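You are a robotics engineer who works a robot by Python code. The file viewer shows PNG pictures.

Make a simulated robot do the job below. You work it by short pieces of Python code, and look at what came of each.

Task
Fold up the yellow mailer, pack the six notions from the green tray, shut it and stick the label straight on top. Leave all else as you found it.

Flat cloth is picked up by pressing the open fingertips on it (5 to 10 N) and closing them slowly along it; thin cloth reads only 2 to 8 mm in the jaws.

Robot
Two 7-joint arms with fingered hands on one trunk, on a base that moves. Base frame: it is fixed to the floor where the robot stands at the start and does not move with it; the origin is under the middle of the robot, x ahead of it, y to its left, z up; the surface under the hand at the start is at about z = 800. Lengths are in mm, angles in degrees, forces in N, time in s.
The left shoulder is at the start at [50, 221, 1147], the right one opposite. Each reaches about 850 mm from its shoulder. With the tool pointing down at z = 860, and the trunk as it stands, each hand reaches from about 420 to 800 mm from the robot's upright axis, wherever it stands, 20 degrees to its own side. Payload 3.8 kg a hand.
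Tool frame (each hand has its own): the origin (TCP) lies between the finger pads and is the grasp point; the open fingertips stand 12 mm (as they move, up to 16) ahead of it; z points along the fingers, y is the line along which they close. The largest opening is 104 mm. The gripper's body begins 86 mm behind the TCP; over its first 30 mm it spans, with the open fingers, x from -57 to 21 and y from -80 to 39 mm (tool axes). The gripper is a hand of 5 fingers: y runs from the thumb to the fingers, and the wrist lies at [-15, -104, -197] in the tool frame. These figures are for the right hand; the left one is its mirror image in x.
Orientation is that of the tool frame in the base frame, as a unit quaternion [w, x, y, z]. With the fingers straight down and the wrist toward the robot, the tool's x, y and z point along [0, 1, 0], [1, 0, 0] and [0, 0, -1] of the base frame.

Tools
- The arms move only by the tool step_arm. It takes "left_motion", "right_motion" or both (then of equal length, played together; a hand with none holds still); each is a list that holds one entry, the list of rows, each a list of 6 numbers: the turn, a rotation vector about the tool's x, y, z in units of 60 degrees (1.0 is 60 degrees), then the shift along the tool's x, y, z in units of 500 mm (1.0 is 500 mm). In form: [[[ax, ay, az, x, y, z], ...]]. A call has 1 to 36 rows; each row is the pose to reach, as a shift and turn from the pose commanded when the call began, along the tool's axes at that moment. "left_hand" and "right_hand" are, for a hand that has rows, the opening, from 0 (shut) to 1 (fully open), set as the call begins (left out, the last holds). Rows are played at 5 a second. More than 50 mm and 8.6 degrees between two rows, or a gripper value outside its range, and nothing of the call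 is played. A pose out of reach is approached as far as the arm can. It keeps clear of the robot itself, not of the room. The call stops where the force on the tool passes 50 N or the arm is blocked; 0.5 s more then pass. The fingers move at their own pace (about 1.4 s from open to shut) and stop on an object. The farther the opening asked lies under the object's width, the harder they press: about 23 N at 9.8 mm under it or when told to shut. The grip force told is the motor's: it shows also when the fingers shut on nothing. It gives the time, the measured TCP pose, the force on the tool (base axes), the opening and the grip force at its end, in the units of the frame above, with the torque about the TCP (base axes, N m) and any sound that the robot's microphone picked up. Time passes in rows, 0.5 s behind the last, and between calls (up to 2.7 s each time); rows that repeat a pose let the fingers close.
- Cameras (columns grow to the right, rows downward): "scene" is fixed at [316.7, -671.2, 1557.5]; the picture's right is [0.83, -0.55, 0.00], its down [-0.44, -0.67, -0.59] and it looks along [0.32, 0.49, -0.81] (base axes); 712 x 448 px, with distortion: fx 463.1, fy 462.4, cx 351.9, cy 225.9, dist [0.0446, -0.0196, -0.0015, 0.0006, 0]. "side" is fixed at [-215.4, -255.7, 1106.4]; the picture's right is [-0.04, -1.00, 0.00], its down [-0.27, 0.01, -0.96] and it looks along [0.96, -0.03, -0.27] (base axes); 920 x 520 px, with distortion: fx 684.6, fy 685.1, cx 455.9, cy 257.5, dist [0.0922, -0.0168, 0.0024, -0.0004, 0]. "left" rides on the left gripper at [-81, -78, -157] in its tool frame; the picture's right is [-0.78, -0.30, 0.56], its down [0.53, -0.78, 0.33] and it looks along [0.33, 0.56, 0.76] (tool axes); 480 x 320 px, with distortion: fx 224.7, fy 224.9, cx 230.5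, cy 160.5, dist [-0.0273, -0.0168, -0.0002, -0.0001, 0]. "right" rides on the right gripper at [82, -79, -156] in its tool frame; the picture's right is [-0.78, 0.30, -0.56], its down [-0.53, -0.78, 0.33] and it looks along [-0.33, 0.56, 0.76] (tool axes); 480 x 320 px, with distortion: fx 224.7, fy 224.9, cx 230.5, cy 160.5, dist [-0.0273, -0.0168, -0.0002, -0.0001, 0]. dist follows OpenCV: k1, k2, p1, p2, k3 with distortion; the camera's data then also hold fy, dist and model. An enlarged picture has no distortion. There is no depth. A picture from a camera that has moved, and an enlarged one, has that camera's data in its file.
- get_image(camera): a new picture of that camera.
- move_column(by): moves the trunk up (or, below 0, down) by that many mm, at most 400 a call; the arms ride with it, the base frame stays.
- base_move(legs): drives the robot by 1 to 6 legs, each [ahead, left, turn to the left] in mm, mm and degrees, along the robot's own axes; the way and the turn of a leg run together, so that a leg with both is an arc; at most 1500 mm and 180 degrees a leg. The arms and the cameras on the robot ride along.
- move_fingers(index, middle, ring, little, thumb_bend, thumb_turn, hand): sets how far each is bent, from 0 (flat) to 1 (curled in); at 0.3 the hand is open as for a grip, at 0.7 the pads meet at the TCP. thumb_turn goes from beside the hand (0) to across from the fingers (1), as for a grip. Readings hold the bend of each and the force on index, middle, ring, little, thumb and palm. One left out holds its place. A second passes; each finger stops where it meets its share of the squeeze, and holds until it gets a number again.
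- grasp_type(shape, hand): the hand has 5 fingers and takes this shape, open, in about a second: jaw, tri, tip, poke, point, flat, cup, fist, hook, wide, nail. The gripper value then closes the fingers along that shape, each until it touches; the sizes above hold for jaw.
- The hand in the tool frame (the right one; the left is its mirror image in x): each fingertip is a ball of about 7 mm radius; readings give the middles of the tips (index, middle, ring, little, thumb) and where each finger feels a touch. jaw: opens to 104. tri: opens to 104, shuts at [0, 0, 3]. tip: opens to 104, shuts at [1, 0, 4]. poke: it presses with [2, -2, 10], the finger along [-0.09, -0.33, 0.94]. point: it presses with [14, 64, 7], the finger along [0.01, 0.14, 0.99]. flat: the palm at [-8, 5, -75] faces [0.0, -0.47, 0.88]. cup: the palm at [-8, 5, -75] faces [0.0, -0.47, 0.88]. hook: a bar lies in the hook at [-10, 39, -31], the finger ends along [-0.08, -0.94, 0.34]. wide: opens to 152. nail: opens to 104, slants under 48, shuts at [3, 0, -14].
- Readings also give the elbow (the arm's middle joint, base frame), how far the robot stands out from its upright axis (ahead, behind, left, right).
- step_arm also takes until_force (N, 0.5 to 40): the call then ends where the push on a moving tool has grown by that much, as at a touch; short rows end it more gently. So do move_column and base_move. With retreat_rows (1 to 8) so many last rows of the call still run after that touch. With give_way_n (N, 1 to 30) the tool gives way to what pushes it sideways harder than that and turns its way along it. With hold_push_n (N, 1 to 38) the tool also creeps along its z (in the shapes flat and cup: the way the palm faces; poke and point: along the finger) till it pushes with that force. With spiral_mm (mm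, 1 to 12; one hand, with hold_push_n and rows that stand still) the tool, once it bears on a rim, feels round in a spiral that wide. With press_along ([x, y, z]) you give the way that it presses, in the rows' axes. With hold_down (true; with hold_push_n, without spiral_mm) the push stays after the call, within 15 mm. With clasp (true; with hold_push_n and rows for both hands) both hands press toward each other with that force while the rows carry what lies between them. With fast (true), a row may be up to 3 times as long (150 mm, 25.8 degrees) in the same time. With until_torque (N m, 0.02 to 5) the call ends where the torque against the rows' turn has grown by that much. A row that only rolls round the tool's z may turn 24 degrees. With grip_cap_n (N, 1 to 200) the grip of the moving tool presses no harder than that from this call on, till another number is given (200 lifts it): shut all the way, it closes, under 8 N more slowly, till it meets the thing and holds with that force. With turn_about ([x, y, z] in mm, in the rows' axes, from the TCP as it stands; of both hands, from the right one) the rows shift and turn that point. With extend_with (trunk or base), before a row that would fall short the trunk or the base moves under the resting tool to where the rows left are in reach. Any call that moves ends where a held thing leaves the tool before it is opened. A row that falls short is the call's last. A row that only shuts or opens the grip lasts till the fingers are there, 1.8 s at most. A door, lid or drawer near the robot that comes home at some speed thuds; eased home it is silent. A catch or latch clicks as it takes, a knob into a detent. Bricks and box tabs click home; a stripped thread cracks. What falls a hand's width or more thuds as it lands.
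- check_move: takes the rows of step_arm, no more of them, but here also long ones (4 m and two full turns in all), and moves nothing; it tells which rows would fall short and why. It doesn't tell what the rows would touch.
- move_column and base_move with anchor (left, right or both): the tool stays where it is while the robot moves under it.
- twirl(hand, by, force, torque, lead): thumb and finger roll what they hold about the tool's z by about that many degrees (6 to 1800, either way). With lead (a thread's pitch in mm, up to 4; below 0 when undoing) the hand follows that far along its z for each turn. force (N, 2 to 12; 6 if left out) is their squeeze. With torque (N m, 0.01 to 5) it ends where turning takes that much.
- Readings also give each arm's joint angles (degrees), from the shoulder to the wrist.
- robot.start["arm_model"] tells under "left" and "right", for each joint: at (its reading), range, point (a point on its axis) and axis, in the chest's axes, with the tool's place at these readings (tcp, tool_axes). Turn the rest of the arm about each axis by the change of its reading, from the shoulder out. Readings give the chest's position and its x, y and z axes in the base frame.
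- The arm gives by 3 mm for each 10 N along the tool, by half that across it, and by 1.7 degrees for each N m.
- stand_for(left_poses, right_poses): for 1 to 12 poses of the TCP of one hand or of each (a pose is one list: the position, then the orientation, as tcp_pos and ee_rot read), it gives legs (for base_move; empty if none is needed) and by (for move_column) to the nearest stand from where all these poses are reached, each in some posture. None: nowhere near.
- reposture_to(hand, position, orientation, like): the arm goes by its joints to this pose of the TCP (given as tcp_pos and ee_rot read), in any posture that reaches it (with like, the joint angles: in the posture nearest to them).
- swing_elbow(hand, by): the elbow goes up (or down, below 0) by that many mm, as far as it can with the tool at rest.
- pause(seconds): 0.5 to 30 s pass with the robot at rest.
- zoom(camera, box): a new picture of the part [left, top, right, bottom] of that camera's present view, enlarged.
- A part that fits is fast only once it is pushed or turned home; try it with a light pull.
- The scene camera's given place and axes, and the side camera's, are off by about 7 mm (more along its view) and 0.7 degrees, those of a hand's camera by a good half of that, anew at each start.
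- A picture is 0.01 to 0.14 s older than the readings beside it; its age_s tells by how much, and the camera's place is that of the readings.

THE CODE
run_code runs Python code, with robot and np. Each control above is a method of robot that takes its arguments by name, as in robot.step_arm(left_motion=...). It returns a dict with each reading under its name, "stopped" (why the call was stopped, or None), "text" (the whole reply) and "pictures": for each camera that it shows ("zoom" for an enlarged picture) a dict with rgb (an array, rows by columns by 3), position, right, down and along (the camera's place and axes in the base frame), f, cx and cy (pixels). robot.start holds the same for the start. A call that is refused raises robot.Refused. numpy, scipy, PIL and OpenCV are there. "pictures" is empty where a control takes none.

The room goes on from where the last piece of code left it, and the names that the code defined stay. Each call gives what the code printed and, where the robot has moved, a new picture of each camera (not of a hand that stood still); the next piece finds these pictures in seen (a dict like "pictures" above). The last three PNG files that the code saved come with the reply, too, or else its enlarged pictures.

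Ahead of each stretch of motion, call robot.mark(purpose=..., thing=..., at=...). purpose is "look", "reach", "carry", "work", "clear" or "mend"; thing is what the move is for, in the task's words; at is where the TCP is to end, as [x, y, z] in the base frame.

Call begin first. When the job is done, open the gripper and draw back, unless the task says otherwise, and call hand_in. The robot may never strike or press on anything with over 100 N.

Request:
begin()

```text
The code runs in /workdir/runs/start0.
clock: 0.0
left_tcp_pos: [482.6, 217.1, 950.1]
left_ee_rot: [0.0, 0.707, 0.707, 0.0]
left_ft_force: [0.0, -0.5, 0.2]
left_wrist_torque: [0.0, 0.0, -0.02]
left_gripper_width: 103.7
left_grasp_force: 0.1
left_shape: jaw
left_bend: [0.3, 0.3, 0.3, 0.3, 0.3, 0.97]
left_finger forces: [0.0, 0.1, 0.0, 0.0, 0.1, 0.1]
left_fingertips: [[-6.5, 58.5, 3.7], [10.9, 58.6, 3.7], [28.4, 59.9, -0.6], [43.0, 57.1, -18.7], [-0.9, -58.3, 1.9]]
left_joint angles: [30.1, 24.9, -7.7, 127.6, 22.6, -106.8, 21.6]
left_elbow: [178.5, 339.9, 912.4]
right_tcp_pos: [496.3, -222.9, 1009.7]
right_ee_rot: [-0.001, 0.707, 0.708, 0.0]
right_ft_force: [0.9, 0.7, 0.2]
right_wrist_torque: [0.01, 0.02, -0.03]
right_gripper_width: 103.1
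right_grasp_force: 0.1
right_shape: jaw
right_bend: [0.3, 0.3, 0.3, 0.3, 0.3, 0.97]
right_finger forces: [0.1, 0.0, 0.0, 0.0, 0.0, 0.1]
right_fingertips: [[5.2, 57.8, 3.3], [-10.8, 58.9, 4.1], [-27.9, 58.9, -0.4], [-42.7, 57.0, -19.5], [0.1, -59.0, 2.4]]
right_joint angles: [63.5, 60.2, -40.2, 123.4, -123.6, 91.0, -131.8]
right_elbow: [196.4, -464.2, 1074.6]
trunk travel left (down, up): [-225.0, 231.0]
robot x, y, heading: [0.7, -1.0, -0.0]
stands out: [573.0, 324.0, 409.0, 543.0]
chest position: [11.3, -1.0, 1151.5]
chest axes: [[0.99, 0.0, -0.1411], [0.0, 1.0, 0.0], [0.1411, 0.0, 0.99]]
at 0 s; pictures: scene, right, left, side
```

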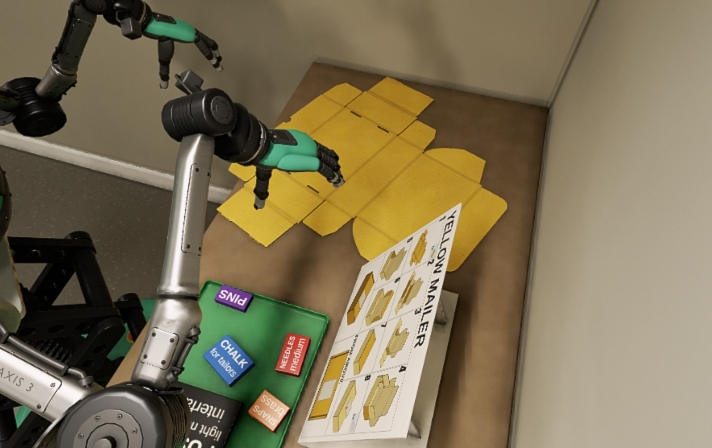

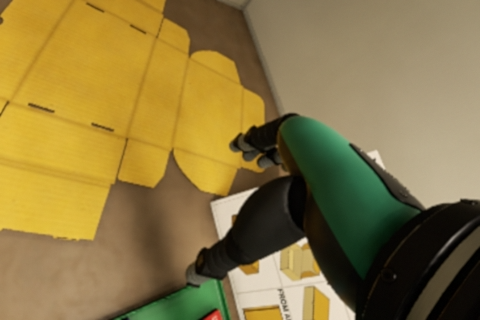

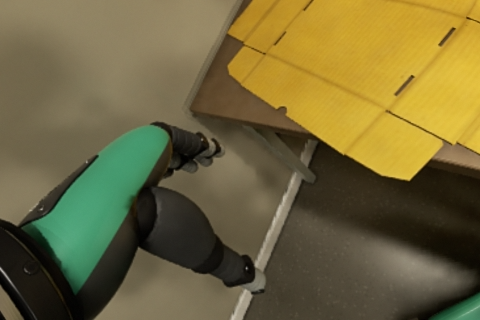

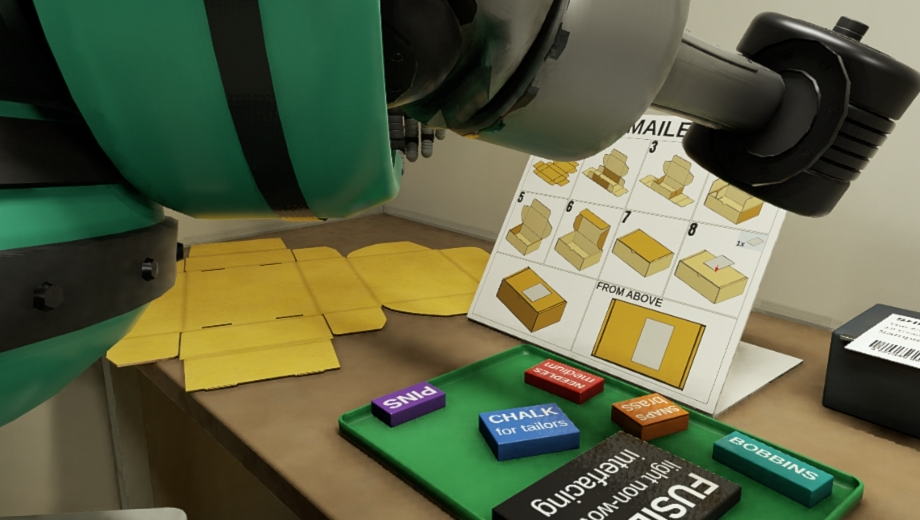

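```python
from PIL import Image
import cv2, json
print(robot.start.keys())
print(robot.start['arm_model'])
for k,v in robot.start['pictures'].items():
    print(k,{a:b for a,b in v.items() if a!='rgb'})
def Z(cam,box,name):
    r=robot.zoom(camera=cam,box=box)
    p=r['pictures']['zoom']
    Image.fromarray(p['rgb']).save(name+'.png')
    print(name,p['rgb'].shape,{a:b for a,b in p.items() if a!='rgb'})
    return p
z1=Z('side',[460,100,800,420],'card_side')
z2=Z('scene',[290,190,480,448],'card_scene')
z3=Z('scene',[200,60,520,290],'blank_scene')
```

```text
dict_keys(['stopped', 'text', 'clock', 'left_tcp_pos', 'left_ee_rot', 'left_ft_force', 'left_wrist_torque', 'left_gripper_width', 'left_grasp_force', 'left_shape', 'left_bend', 'left_finger forces', 'left_fingertips', 'left_joint angles', 'left_elbow', 'right_tcp_pos', 'right_ee_rot', 'right_ft_force', 'right_wrist_torque', 'right_gripper_width', 'right_grasp_force', 'right_shape', 'right_bend', 'right_finger forces', 'right_fingertips', 'right_joint angles', 'right_elbow', 'trunk travel left (down, up)', 'robot x, y, heading', 'stands out', 'chest position', 'chest axes', 'pictures', 'arm_model'])
{'left': {'at': [30.13, 24.9, -7.69, 127.59, 22.65, -106.77, 21.63], 'range': [[-66.0, 170.0], [-23.0, 147.0], [-147.0, 147.0], [2.0, 144.0], [-164.0, 164.0], [-115.0, 115.0], [-172.0, 172.0]], 'point': [[39.7, 152.1, 0.2], [39.7, 221.1, 0.2], [79.6, 258.0, -68.5], [198.9, 340.5, -215.6], [270.0, 311.1, -138.3], [364.5, 232.4, 47.8], [403.5, 232.4, 8.9]], 'axis': [[0.0, -1.0, 0.0], [0.8648, 0.0, 0.5021], [-0.4555, -0.421, 0.7844], [0.0939, -0.8989, -0.428], [-0.4237, 0.353, -0.8342], [-0.2603, -0.9296, -0.2611], [-0.7085, 0.0001, 0.7058]], 'slides': [False, False, False, False, False, False, False], 'tcp': [495.7, 217.4,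 -132.8], 'tool_axes': [[0.0001, 1.0, -0.0001], [0.99, 0.0, 0.1411], [0.1411, -0.0001, -0.99]]}, 'right': {'at': [63.48, 60.18, -40.18, 123.35, -123.63, 90.97, -131.84], 'range': [[-66.0, 170.0], [-23.0, 147.0], [-147.0, 147.0], [2.0, 144.0], [-164.0, 164.0], [-115.0, 115.0], [-172.0, 172.0]], 'point': [[39.7, -152.1, 0.2], [39.7, -221.1, 0.2], [78.7, -297.1, -19.2], [194.6, -464.9, -51.7], [267.4, -403.0, 0.7], [369.7, -236.8, 108.7], [408.6, -236.8, 69.9]], 'axis': [[0.0, -1.0, 0.0], [-0.4463, 0.0, -0.8949], [0.445, -0.8676, -0.2219], [-0.3052, -0.3799, 0.8732], [0.4586, 0.745, 0.4844], [-0.5259, 0.6669, -0.5279], [0.7085, 0.0, -0.7057]], 'slides': [False, False, False, False, False, False, False], 'tcp': [500.9, -221.8, -71.8], 'tool_axes': [[-0.0001, 1.0, -0.0001], [0.99, 0.0001, 0.1411], [0.1411, -0.0001, -0.99]]}}
scene {'position': array([ 316.7, -671.2, 1557.5]), 'right': array([ 0.8349, -0.5505,  0.    ]), 'down': array([-0.4443, -0.6739, -0.5903]), 'along': array([ 0.3249,  0.4928, -0.8072]), 'f': 463.1, 'cx': 351.9, 'cy': 225.9, 'fy': 462.4, 'dist': array([ 0.0446, -0.0196, -0.0015,  0.0006,  0.    ]), 'model': 'radial', 'age_s': 0.02}
right {'position': array([ 418.6, -138.7, 1166.2]), 'right': array([ 0.2953, -0.7762,  0.5571]), 'down': array([-0.7772, -0.5342, -0.3324]), 'along': array([ 0.5556, -0.3349, -0.761 ]), 'f': 224.7, 'cx': 230.5, 'cy': 160.5, 'fy': 224.9, 'dist': array([-0.0273, -0.0168, -0.0002, -0.0001,  0.    ]), 'model': 'radial', 'age_s': 0.038}
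left {'position': array([ 404.4,  137. , 1108.4]), 'right': array([-0.296 , -0.776 , -0.5569]), 'down': array([-0.7777,  0.5343, -0.3312]), 'along': array([ 0.5546,  0.335 , -0.7617]), 'f': 224.7, 'cx': 230.5, 'cy': 160.5, 'fy': 224.9, 'dist': array([-0.0273, -0.0168, -0.0002, -0.0001,  0.    ]), 'model': 'radial', 'age_s': 0.014}
side {'position': array([-215.4, -255.7, 1106.4]), 'right': array([-0.0357, -0.9994,  0.    ]), 'down': array([-0.2739,  0.0098, -0.9617]), 'along': array([ 0.9611, -0.0344, -0.2741]), 'f': 684.6, 'cx': 455.9, 'cy': 257.5, 'fy': 685.1, 'dist': array([ 0.0922, -0.0168,  0.0024, -0.0004,  0.    ]), 'model': 'radial', 'age_s': 0.017}
card_side (518, 920, 3) {'position': array([-215.4, -255.7, 1106.4]), 'right': array([-0.0357, -0.9994,  0.    ]), 'down': array([-0.2739,  0.0098, -0.9617]), 'along': array([ 0.9611, -0.0344, -0.2741]), 'f': 1113.7, 'cx': 182.4, 'cy': 255.1, 'age_s': 0.017}
card_scene (449, 712, 3) {'position': array([ 316.7, -671.2, 1557.5]), 'right': array([ 0.8349, -0.5505,  0.    ]), 'down': array([-0.4443, -0.6739, -0.5903]), 'along': array([ 0.3249,  0.4928, -0.8072]), 'f': 810.1, 'cx': 298.5, 'cy': 62.7, 'age_s': 0.02}
blank_scene (449, 712, 3) {'position': array([ 316.7, -671.2, 1557.5]), 'right': array([ 0.8349, -0.5505,  0.    ]), 'down': array([-0.4443, -0.6739, -0.5903]), 'along': array([ 0.3249,  0.4928, -0.8072]), 'f': 907.4, 'cx': 340.5, 'cy': 323.2, 'age_s': 0.02}
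at 0 s; pictures: card_side.png, card_scene.png, blank_scene.png
```

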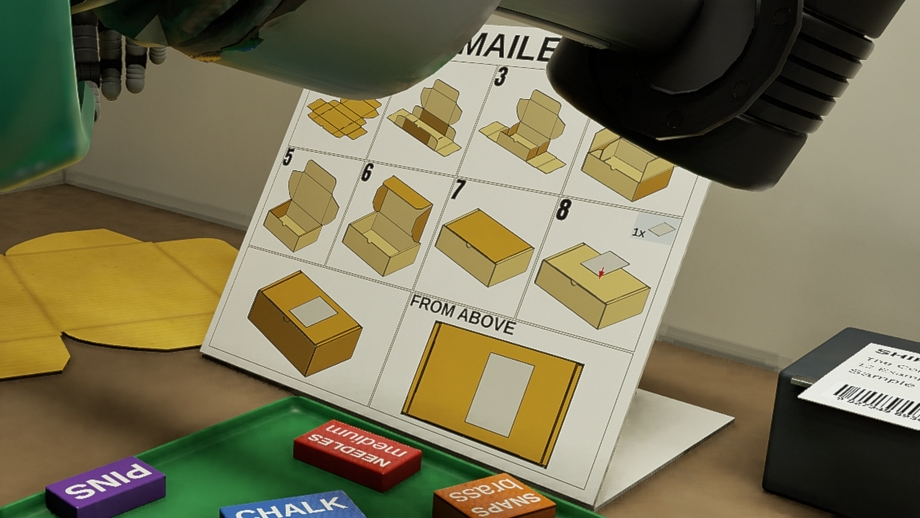

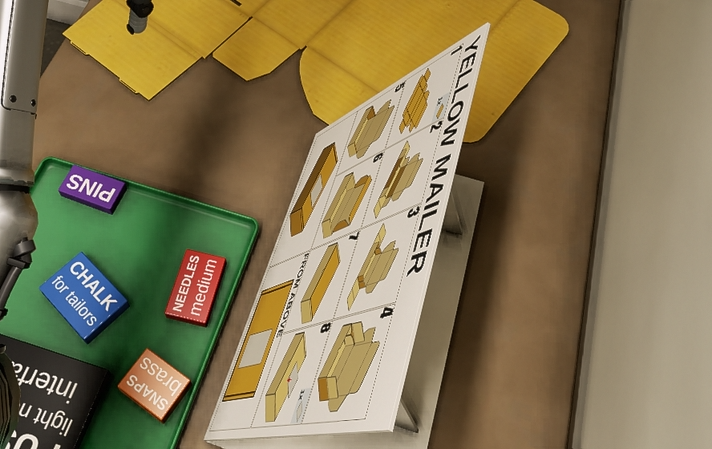

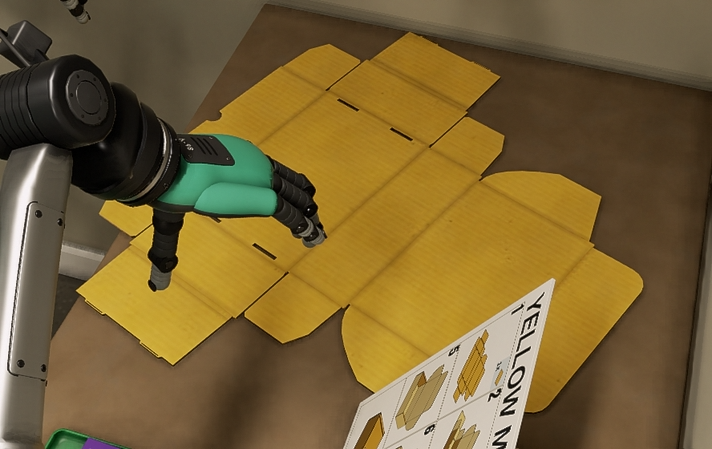

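```python
z1=Z('side',[510,130,660,215],'card1')
z1=Z('side',[495,185,645,270],'card2')
z1=Z('side',[620,140,770,225],'card3')
```

```text
card1 (518, 920, 3) {'position': array([-215.4, -255.7, 1106.4]), 'right': array([-0.0357, -0.9994,  0.    ]), 'down': array([-0.2739,  0.0098, -0.9617]), 'along': array([ 0.9611, -0.0344, -0.2741]), 'f': 4178.8, 'cx': -323.0, 'cy': 775.7, 'age_s': 0.017}
card2 (518, 920, 3) {'position': array([-215.4, -255.7, 1106.4]), 'right': array([-0.0357, -0.9994,  0.    ]), 'down': array([-0.2739,  0.0098, -0.9617]), 'along': array([ 0.9611, -0.0344, -0.2741]), 'f': 4174.8, 'cx': -232.2, 'cy': 441.3, 'age_s': 0.017}
card3 (518, 920, 3) {'position': array([-215.4, -255.7, 1106.4]), 'right': array([-0.0357, -0.9994,  0.    ]), 'down': array([-0.2739,  0.0098, -0.9617]), 'along': array([ 0.9611, -0.0344, -0.2741]), 'f': 4190.6, 'cx': -983.9, 'cy': 714.7, 'age_s': 0.017}
at 0 s; pictures: card1.png, card2.png, card3.png
```

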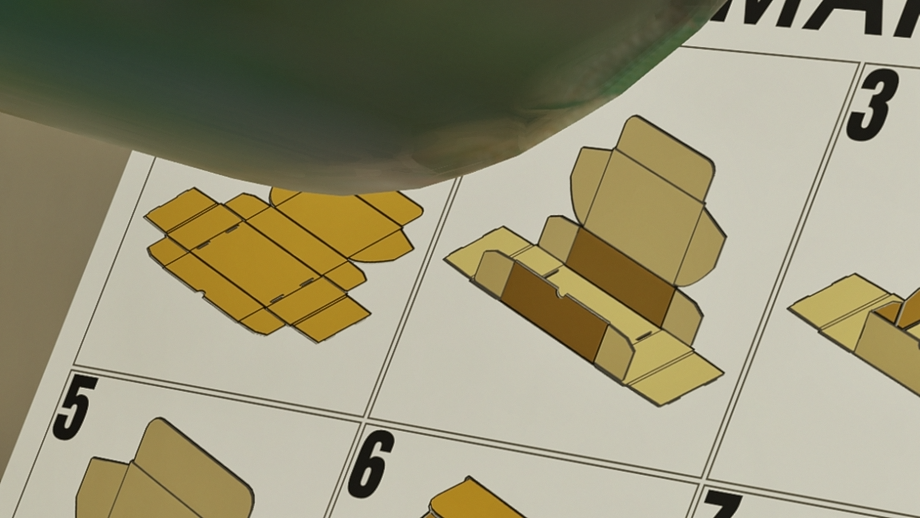

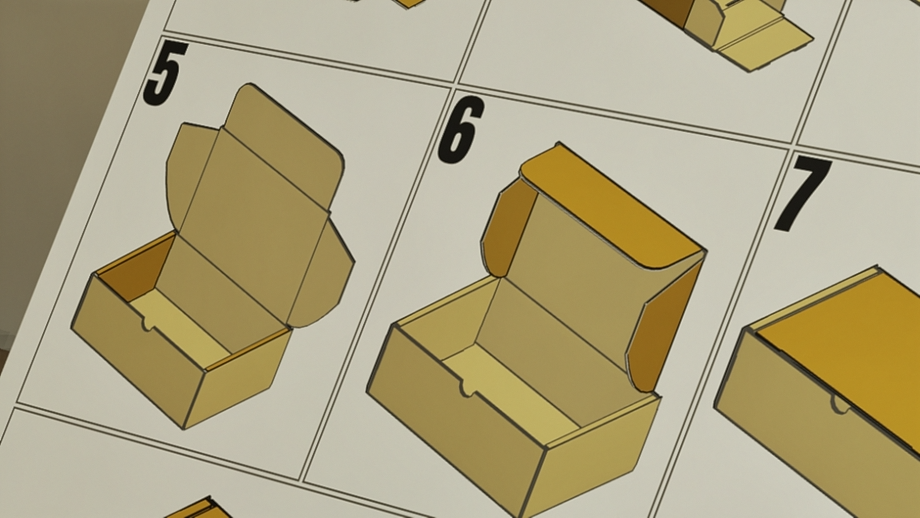

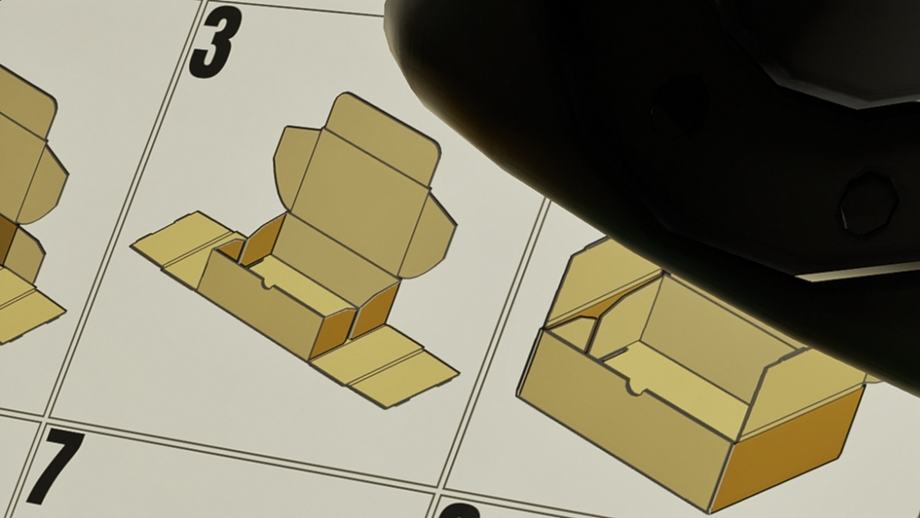

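```python
z1=Z('side',[610,210,770,310],'card4')
z1=Z('side',[480,255,760,410],'card5')
z1=Z('side',[770,290,920,440],'label')
```

```text
card4 (518, 920, 3) {'position': array([-215.4, -255.7, 1106.4]), 'right': array([-0.0357, -0.9994,  0.    ]), 'down': array([-0.2739,  0.0098, -0.9617]), 'along': array([ 0.9611, -0.0344, -0.2741]), 'f': 3563.6, 'cx': -742.5, 'cy': 246.4, 'age_s': 0.017}
card5 (518, 920, 3) {'position': array([-215.4, -255.7, 1106.4]), 'right': array([-0.0357, -0.9994,  0.    ]), 'down': array([-0.2739,  0.0098, -0.9617]), 'along': array([ 0.9611, -0.0344, -0.2741]), 'f': 2289.1, 'cx': -80.4, 'cy': 10.0, 'age_s': 0.017}
label (518, 920, 3) {'position': array([-215.4, -255.7, 1106.4]), 'right': array([-0.0357, -0.9994,  0.    ]), 'down': array([-0.2739,  0.0098, -0.9617]), 'along': array([ 0.9611, -0.0344, -0.2741]), 'f': 2411.2, 'cx': -702.7, 'cy': -108.0, 'age_s': 0.017}
at 0 s; pictures: card4.png, card5.png, label.png
```

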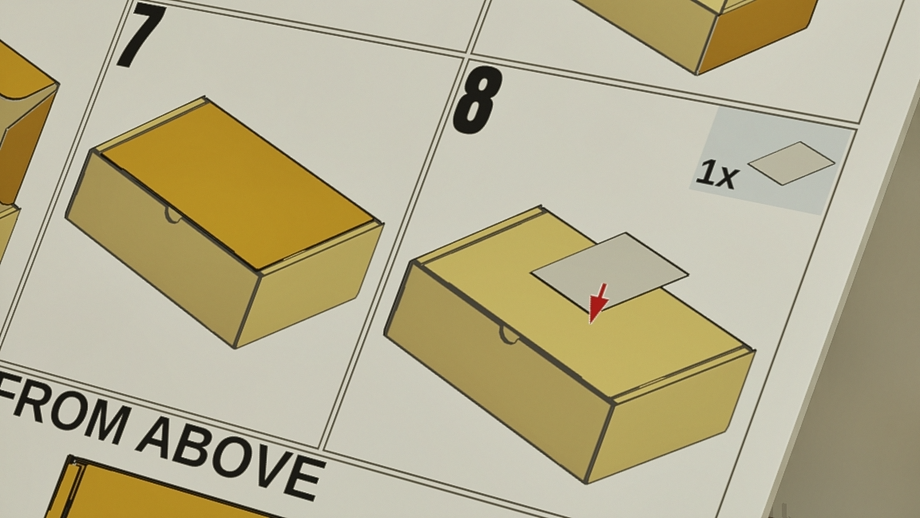

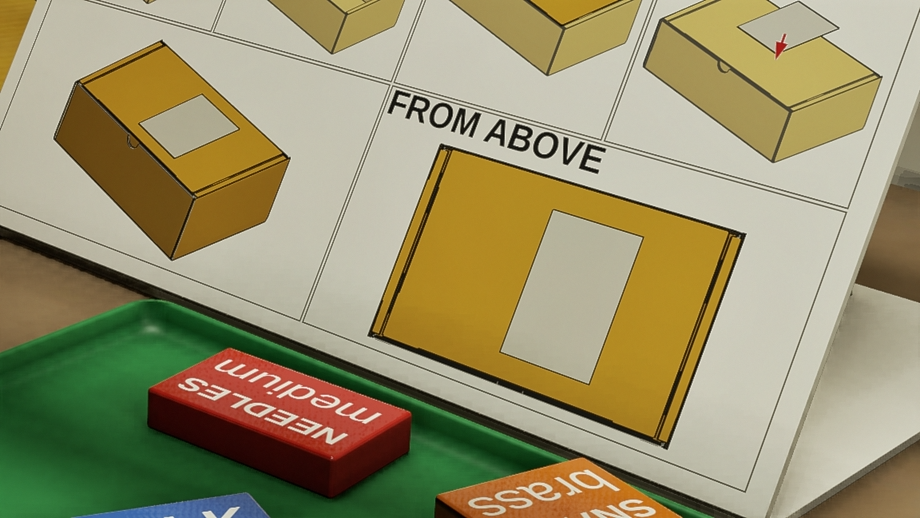

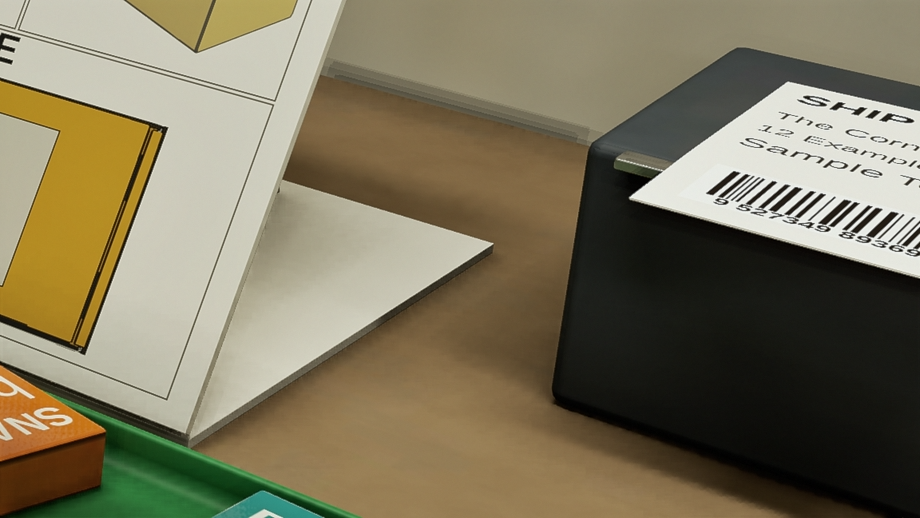

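```python
from scipy.spatial.transform import Rotation as Rot
def proj(c,P):
    P=np.asarray(P,float); d=P-np.asarray(c['position'])
    x=d@np.asarray(c['right']); y=d@np.asarray(c['down']); z=d@np.asarray(c['along'])
    x=x/z;y=y/z
    if 'dist' in c and c['dist'] is not None:
        k1,k2,p1,p2,k3=c['dist']; r2=x*x+y*y
        rad=1+k1*r2+k2*r2*r2+k3*r2**3
        xd=x*rad+2*p1*x*y+p2*(r2+2*x*x); yd=y*rad+p1*(r2+2*y*y)+2*p2*x*y
        bad=(r2>2.2)|(z<=0)
        x=np.where(bad,1e3,xd);y=np.where(bad,1e3,yd)
    return np.stack([c['f']*x+c['cx'],c.get('fy',c['f'])*y+c['cy']],-1)
def ray(c,u,v):
    x=(u-c['cx'])/c['f'];y=(v-c['cy'])/c.get('fy',c['f'])
    if 'dist' in c and c['dist'] is not None:
        x,y=cv2.undistortPointsIter(np.array([[[x,y]]],float),np.eye(3),np.array(c['dist'],float),None,None,(3,50,1e-9))[0,0]
    d=x*np.asarray(c['right'])+y*np.asarray(c['down'])+np.asarray(c['along'])
    return np.asarray(c['position'],float),d/np.linalg.norm(d)
def onz(c,u,v,z):
    o,d=ray(c,u,v); return o+d*(z-o[2])/d[2]
def tri(obs):
    A=np.zeros((3,3));b=np.zeros(3);R=[]
    for c,u,v in obs:
        o,d=ray(c,u,v);M=np.eye(3)-np.outer(d,d);A+=M;b+=M@o;R.append((o,M))
    p=np.linalg.solve(A,b)
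    return p.round(1),[round(float(np.linalg.norm(M@(p-o))),1) for o,M in R]
def ortho(c,z,xr,yr,s=1.5,grid=50,name=None):
    # picture: up=+x, left=+y
    xs=xr[1]-np.arange(int((xr[1]-xr[0])*s))/s; ys=yr[1]-np.arange(int((yr[1]-yr[0])*s))/s
    X,Y=np.meshgrid(xs,ys,indexing='ij')
    uv=proj(c,np.stack([X,Y,np.full_like(X,z)],-1)).astype(np.float32)
    im=cv2.remap(np.ascontiguousarray(c['rgb']),uv[...,0],uv[...,1],cv2.INTER_CUBIC)
    if grid:
        ov=im.copy()
        for x in np.arange(np.ceil(xr[0]/grid)*grid,xr[1],grid):
            r=int(round((xr[1]-x)*s)); cv2.line(ov,(0,r),(im.shape[1],r),(0,255,255),1); cv2.putText(im,str(int(x)),(2,r-2),0,0.4,(255,255,255),1);cv2.putText(ov,str(int(x)),(2,r-2),0,0.4,(255,255,255),1)
        for y in np.arange(np.ceil(yr[0]/grid)*grid,yr[1],grid):
            q=int(round((yr[1]-y)*s)); cv2.line(ov,(q,0),(q,im.shape[0]),(0,255,255),1); cv2.putText(im,str(int(y)),(q+2,12),0,0.4,(255,255,255),1);cv2.putText(ov,str(int(y)),(q+2,12),0,0.4,(255,255,255),1)
        im=cv2.addWeighted(im,0.7,ov,0.3,0)
    if name: Image.fromarray(im).save(name+'.png')
    return im
S0=robot.start['pictures']
zb=robot.zoom(camera='scene',box=[200,60,520,290])['pictures']['zoom']
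ortho(zb,802,(380,1050),(-350,350),name='o_scene')
ortho(S0['left'],802,(380,1050),(-350,350),name='o_left')
ortho(S0['right'],802,(380,1050),(-350,350),name='o_right')
```

```text
at 0 s; pictures: o_scene.png, o_left.png, o_right.png
```

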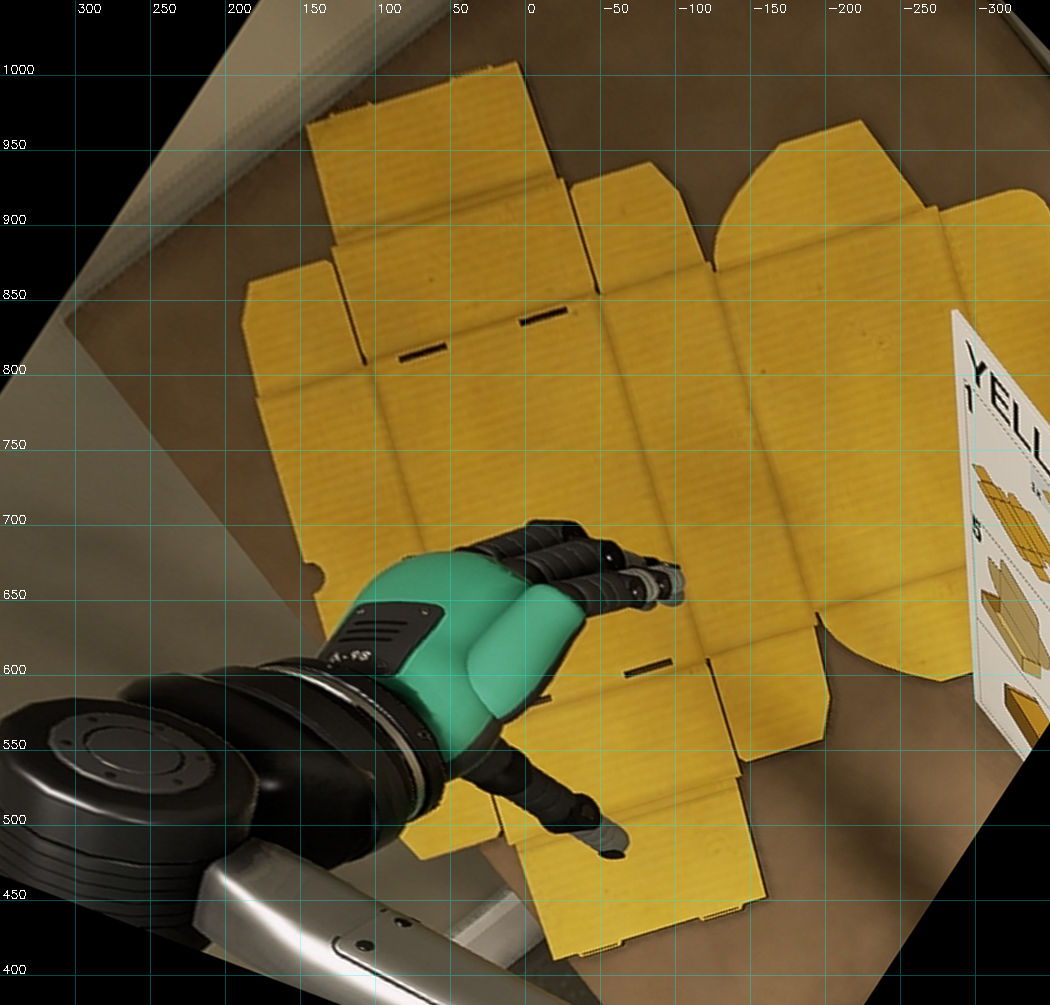

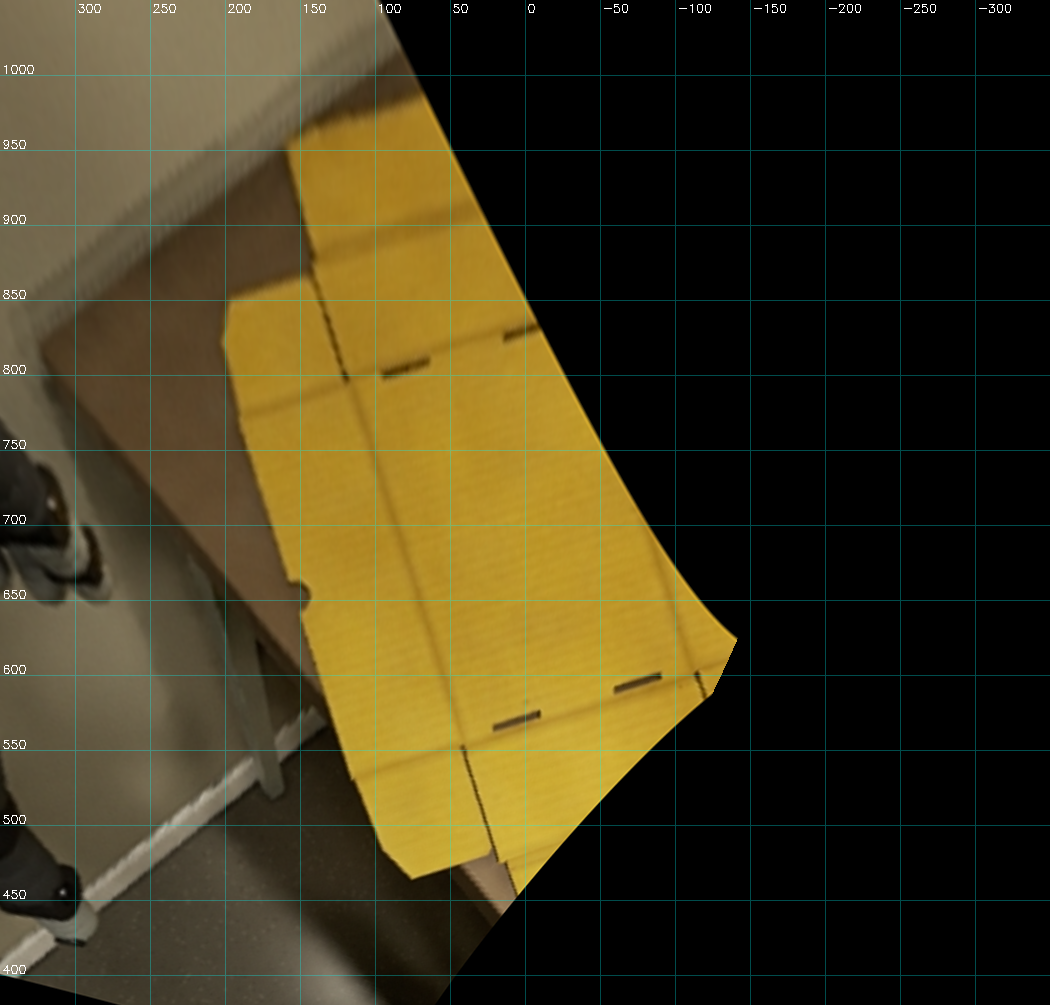

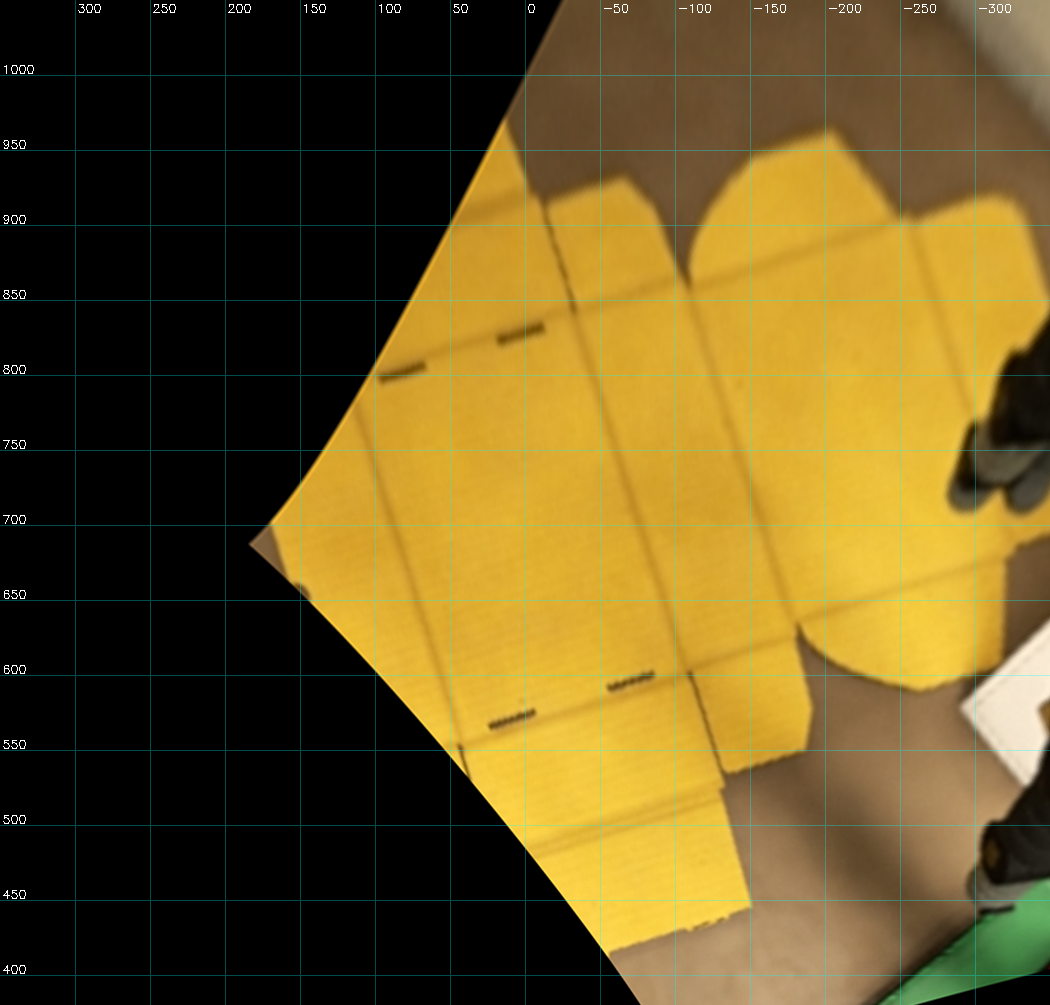

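```python
ortho(S0['scene'],802,(-100,1400),(-1100,500),s=0.7,grid=100,name='o_scene')
ortho(S0['side'],802,(-100,1400),(-1100,500),s=0.7,grid=100,name='o_side')
Image.fromarray(cv2.resize(S0['scene']['rgb'],None,fx=2,fy=2,interpolation=cv2.INTER_CUBIC)).save('scene2.png')
```

```text
at 0 s; pictures: o_scene.png, o_side.png, scene2.png
```

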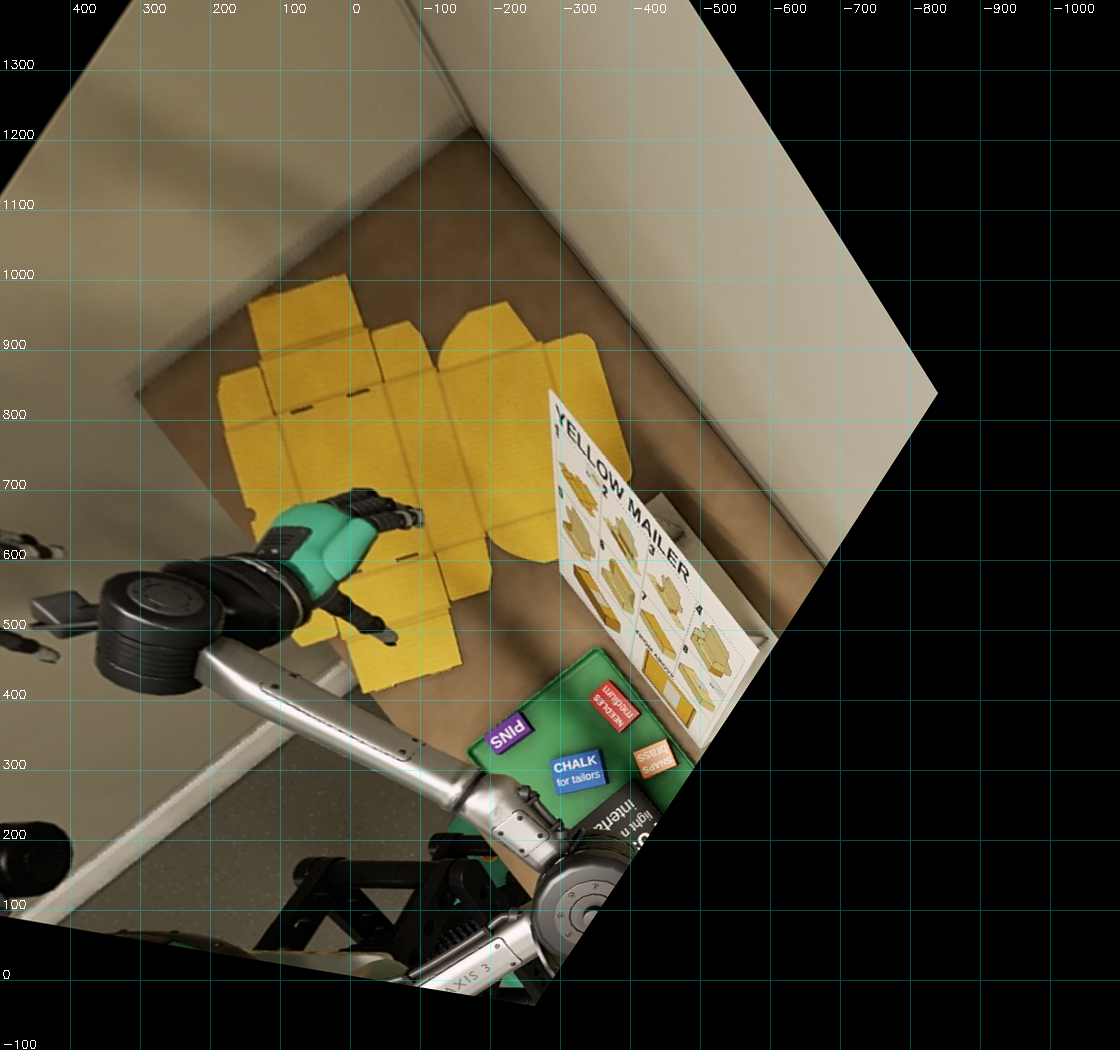

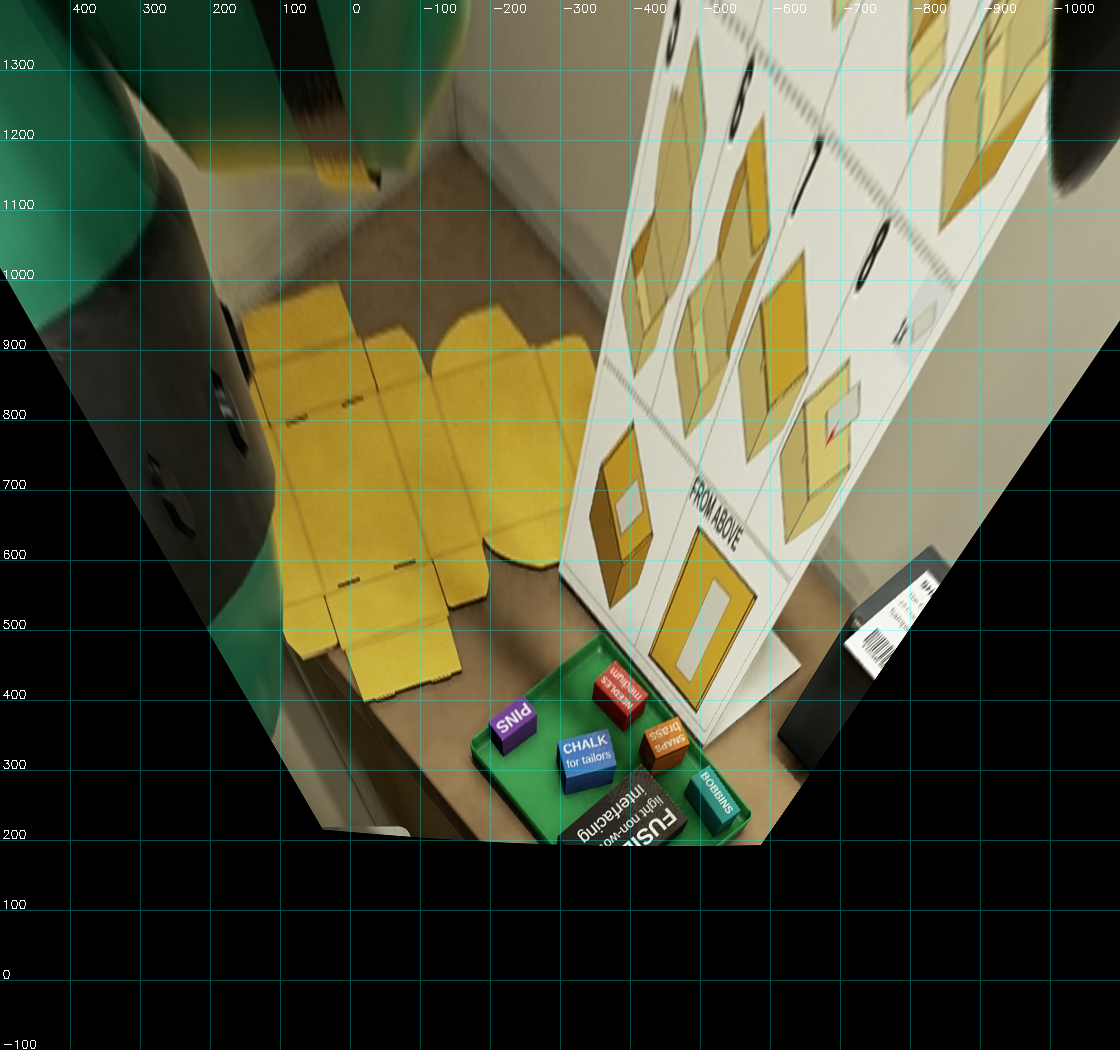

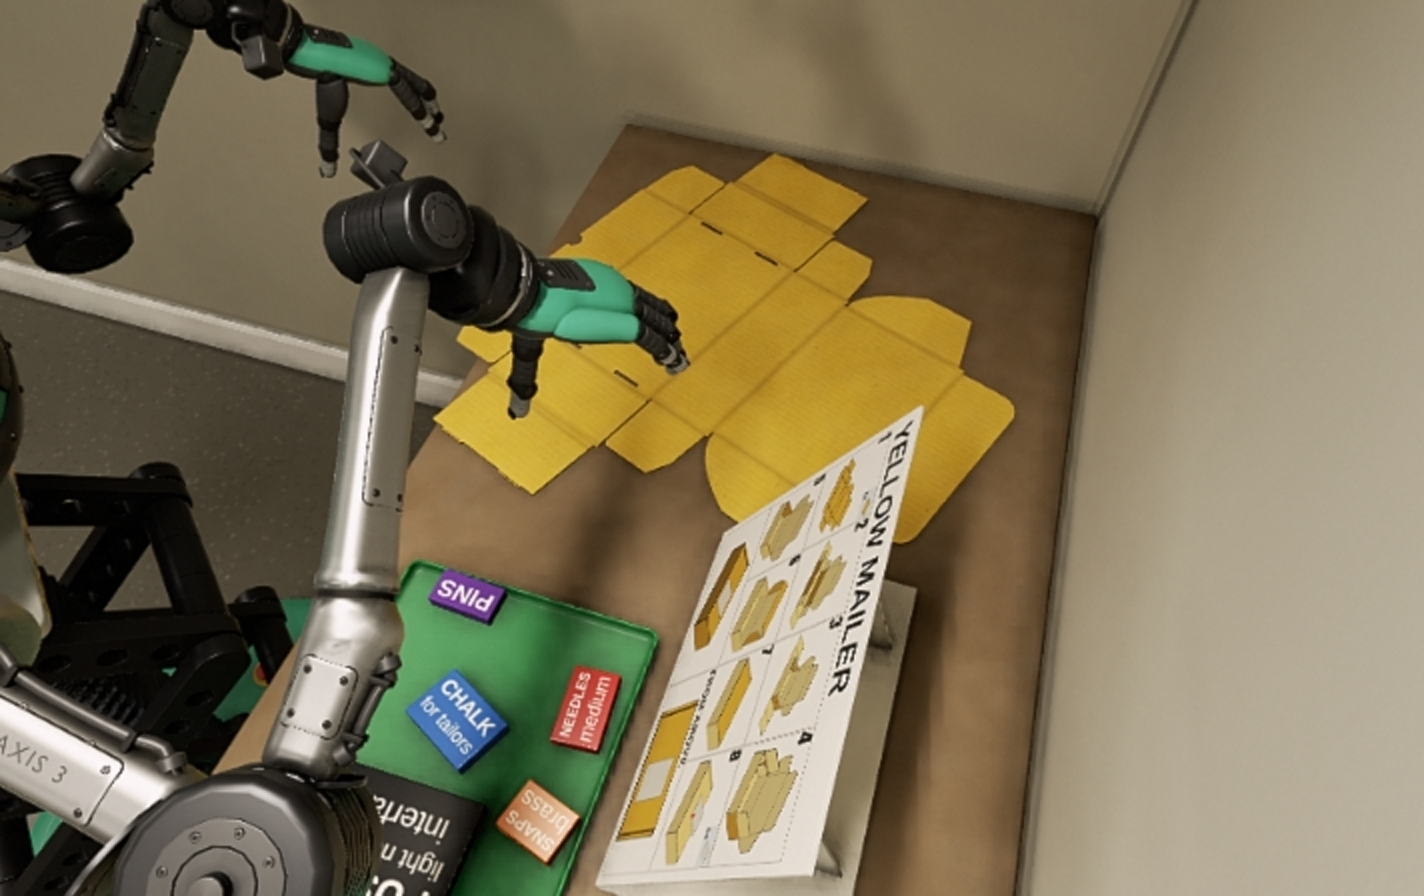

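```python
za=Z('side',[90,300,250,400],'e1')
zb_=Z('side',[240,290,400,400],'e2')
zc=Z('side',[330,225,500,325],'e3')
```

```text
e1 (518, 920, 3) {'position': array([-215.4, -255.7, 1106.4]), 'right': array([-0.0357, -0.9994,  0.    ]), 'down': array([-0.2739,  0.0098, -0.9617]), 'along': array([ 0.9611, -0.0344, -0.2741]), 'f': 3566.4, 'cx': 1919.0, 'cy': -213.9, 'age_s': 0.017}
e2 (518, 920, 3) {'position': array([-215.4, -255.7, 1106.4]), 'right': array([-0.0357, -0.9994,  0.    ]), 'down': array([-0.2739,  0.0098, -0.9617]), 'along': array([ 0.9611, -0.0344, -0.2741]), 'f': 3235.6, 'cx': 1096.5, 'cy': -151.3, 'age_s': 0.017}
e3 (518, 920, 3) {'position': array([-215.4, -255.7, 1106.4]), 'right': array([-0.0357, -0.9994,  0.    ]), 'down': array([-0.2739,  0.0098, -0.9617]), 'along': array([ 0.9611, -0.0344, -0.2741]), 'f': 3549.3, 'cx': 671.0, 'cy': 168.2, 'age_s': 0.017}
at 0 s; pictures: e1.png, e2.png, e3.png
```

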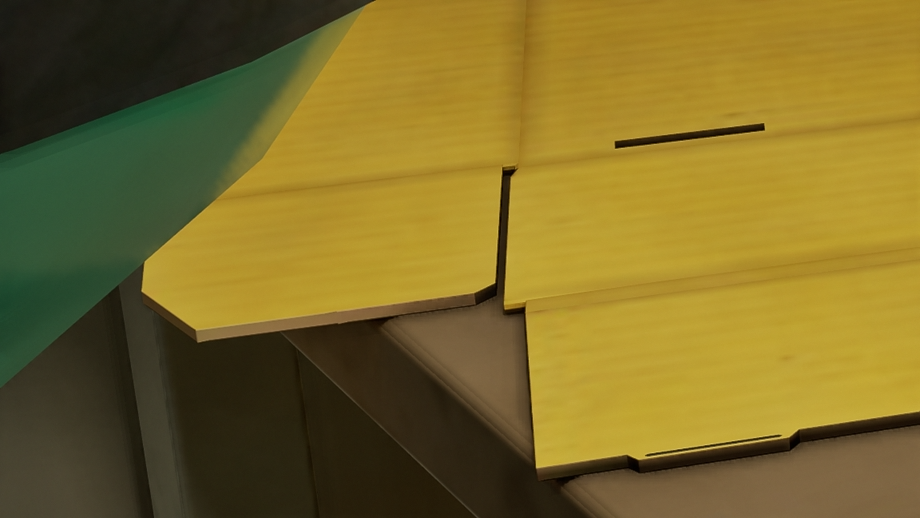

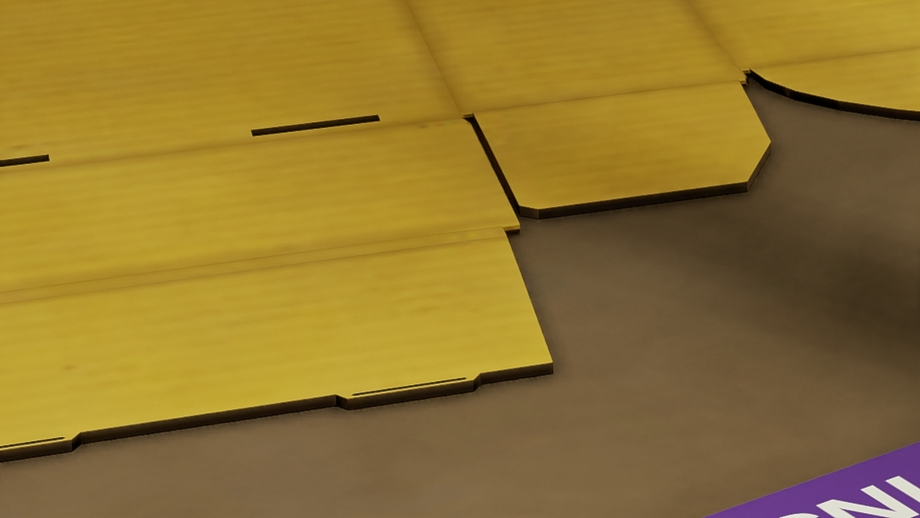

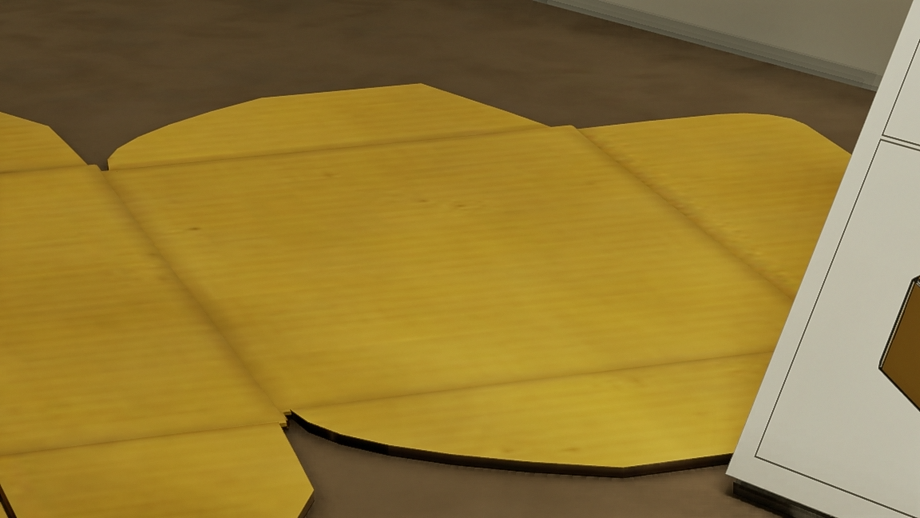

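```python
za=Z('left',[150,110,270,200],'f1')
zb_=Z('left',[190,230,310,310],'f2')
zc=Z('side',[0,300,390,520],'f3')
```

```text
f1 (320, 480, 3) {'position': array([ 404.4,  137. , 1108.4]), 'right': array([-0.296 , -0.776 , -0.5569]), 'down': array([-0.7777,  0.5343, -0.3312]), 'along': array([ 0.5546,  0.335 , -0.7617]), 'f': 795.1, 'cx': 313.1, 'cy': 179.5, 'age_s': 0.014}
f2 (320, 480, 3) {'position': array([ 404.4,  137. , 1108.4]), 'right': array([-0.296 , -0.776 , -0.5569]), 'down': array([-0.7777,  0.5343, -0.3312]), 'along': array([ 0.5546,  0.335 , -0.7617]), 'f': 864.5, 'cx': 162.8, 'cy': -268.3, 'age_s': 0.014}
f3 (518, 920, 3) {'position': array([-215.4, -255.7, 1106.4]), 'right': array([-0.0357, -0.9994,  0.    ]), 'down': array([-0.2739,  0.0098, -0.9617]), 'along': array([ 0.9611, -0.0344, -0.2741]), 'f': 1626.7, 'cx': 1059.5, 'cy': -95.9, 'age_s': 0.017}
at 0 s; pictures: f1.png, f2.png, f3.png
```

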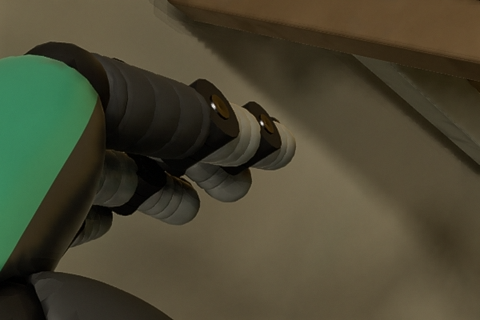

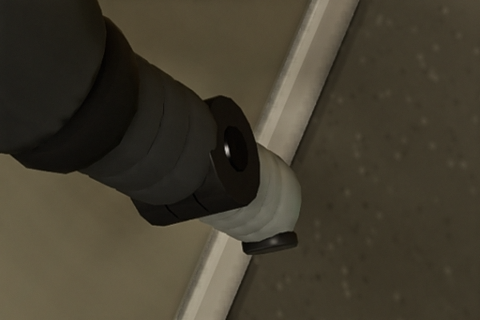

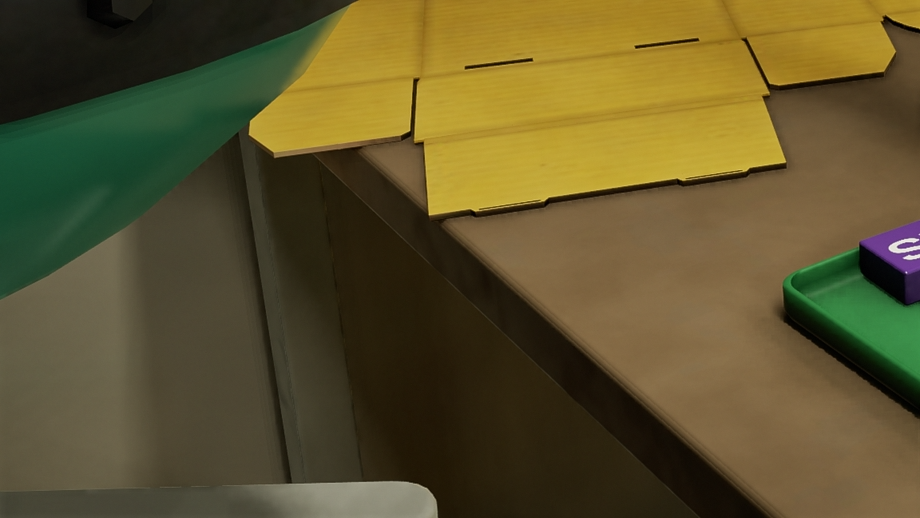

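```python
za=Z('scene',[130,0,250,100],'f1')
zb_=Z('scene',[230,115,370,220],'f2')
zc=Z('scene',[0,160,260,448],'f3')
```

```text
f1 (449, 712, 3) {'position': array([ 316.7, -671.2, 1557.5]), 'right': array([ 0.8349, -0.5505,  0.    ]), 'down': array([-0.4443, -0.6739, -0.5903]), 'along': array([ 0.3249,  0.4928, -0.8072]), 'f': 2102.0, 'cx': 1082.4, 'cy': 1013.5, 'age_s': 0.02}
f2 (449, 712, 3) {'position': array([ 316.7, -671.2, 1557.5]), 'right': array([ 0.8349, -0.5505,  0.    ]), 'down': array([-0.4443, -0.6739, -0.5903]), 'along': array([ 0.3249,  0.4928, -0.8072]), 'f': 1984.4, 'cx': 577.7, 'cy': 474.0, 'age_s': 0.02}
f3 (449, 712, 3) {'position': array([ 316.7, -671.2, 1557.5]), 'right': array([ 0.8349, -0.5505,  0.    ]), 'down': array([-0.4443, -0.6739, -0.5903]), 'along': array([ 0.3249,  0.4928, -0.8072]), 'f': 726.0, 'cx': 558.8, 'cy': 103.0, 'age_s': 0.02}
at 0 s; pictures: f1.png, f2.png, f3.png
```

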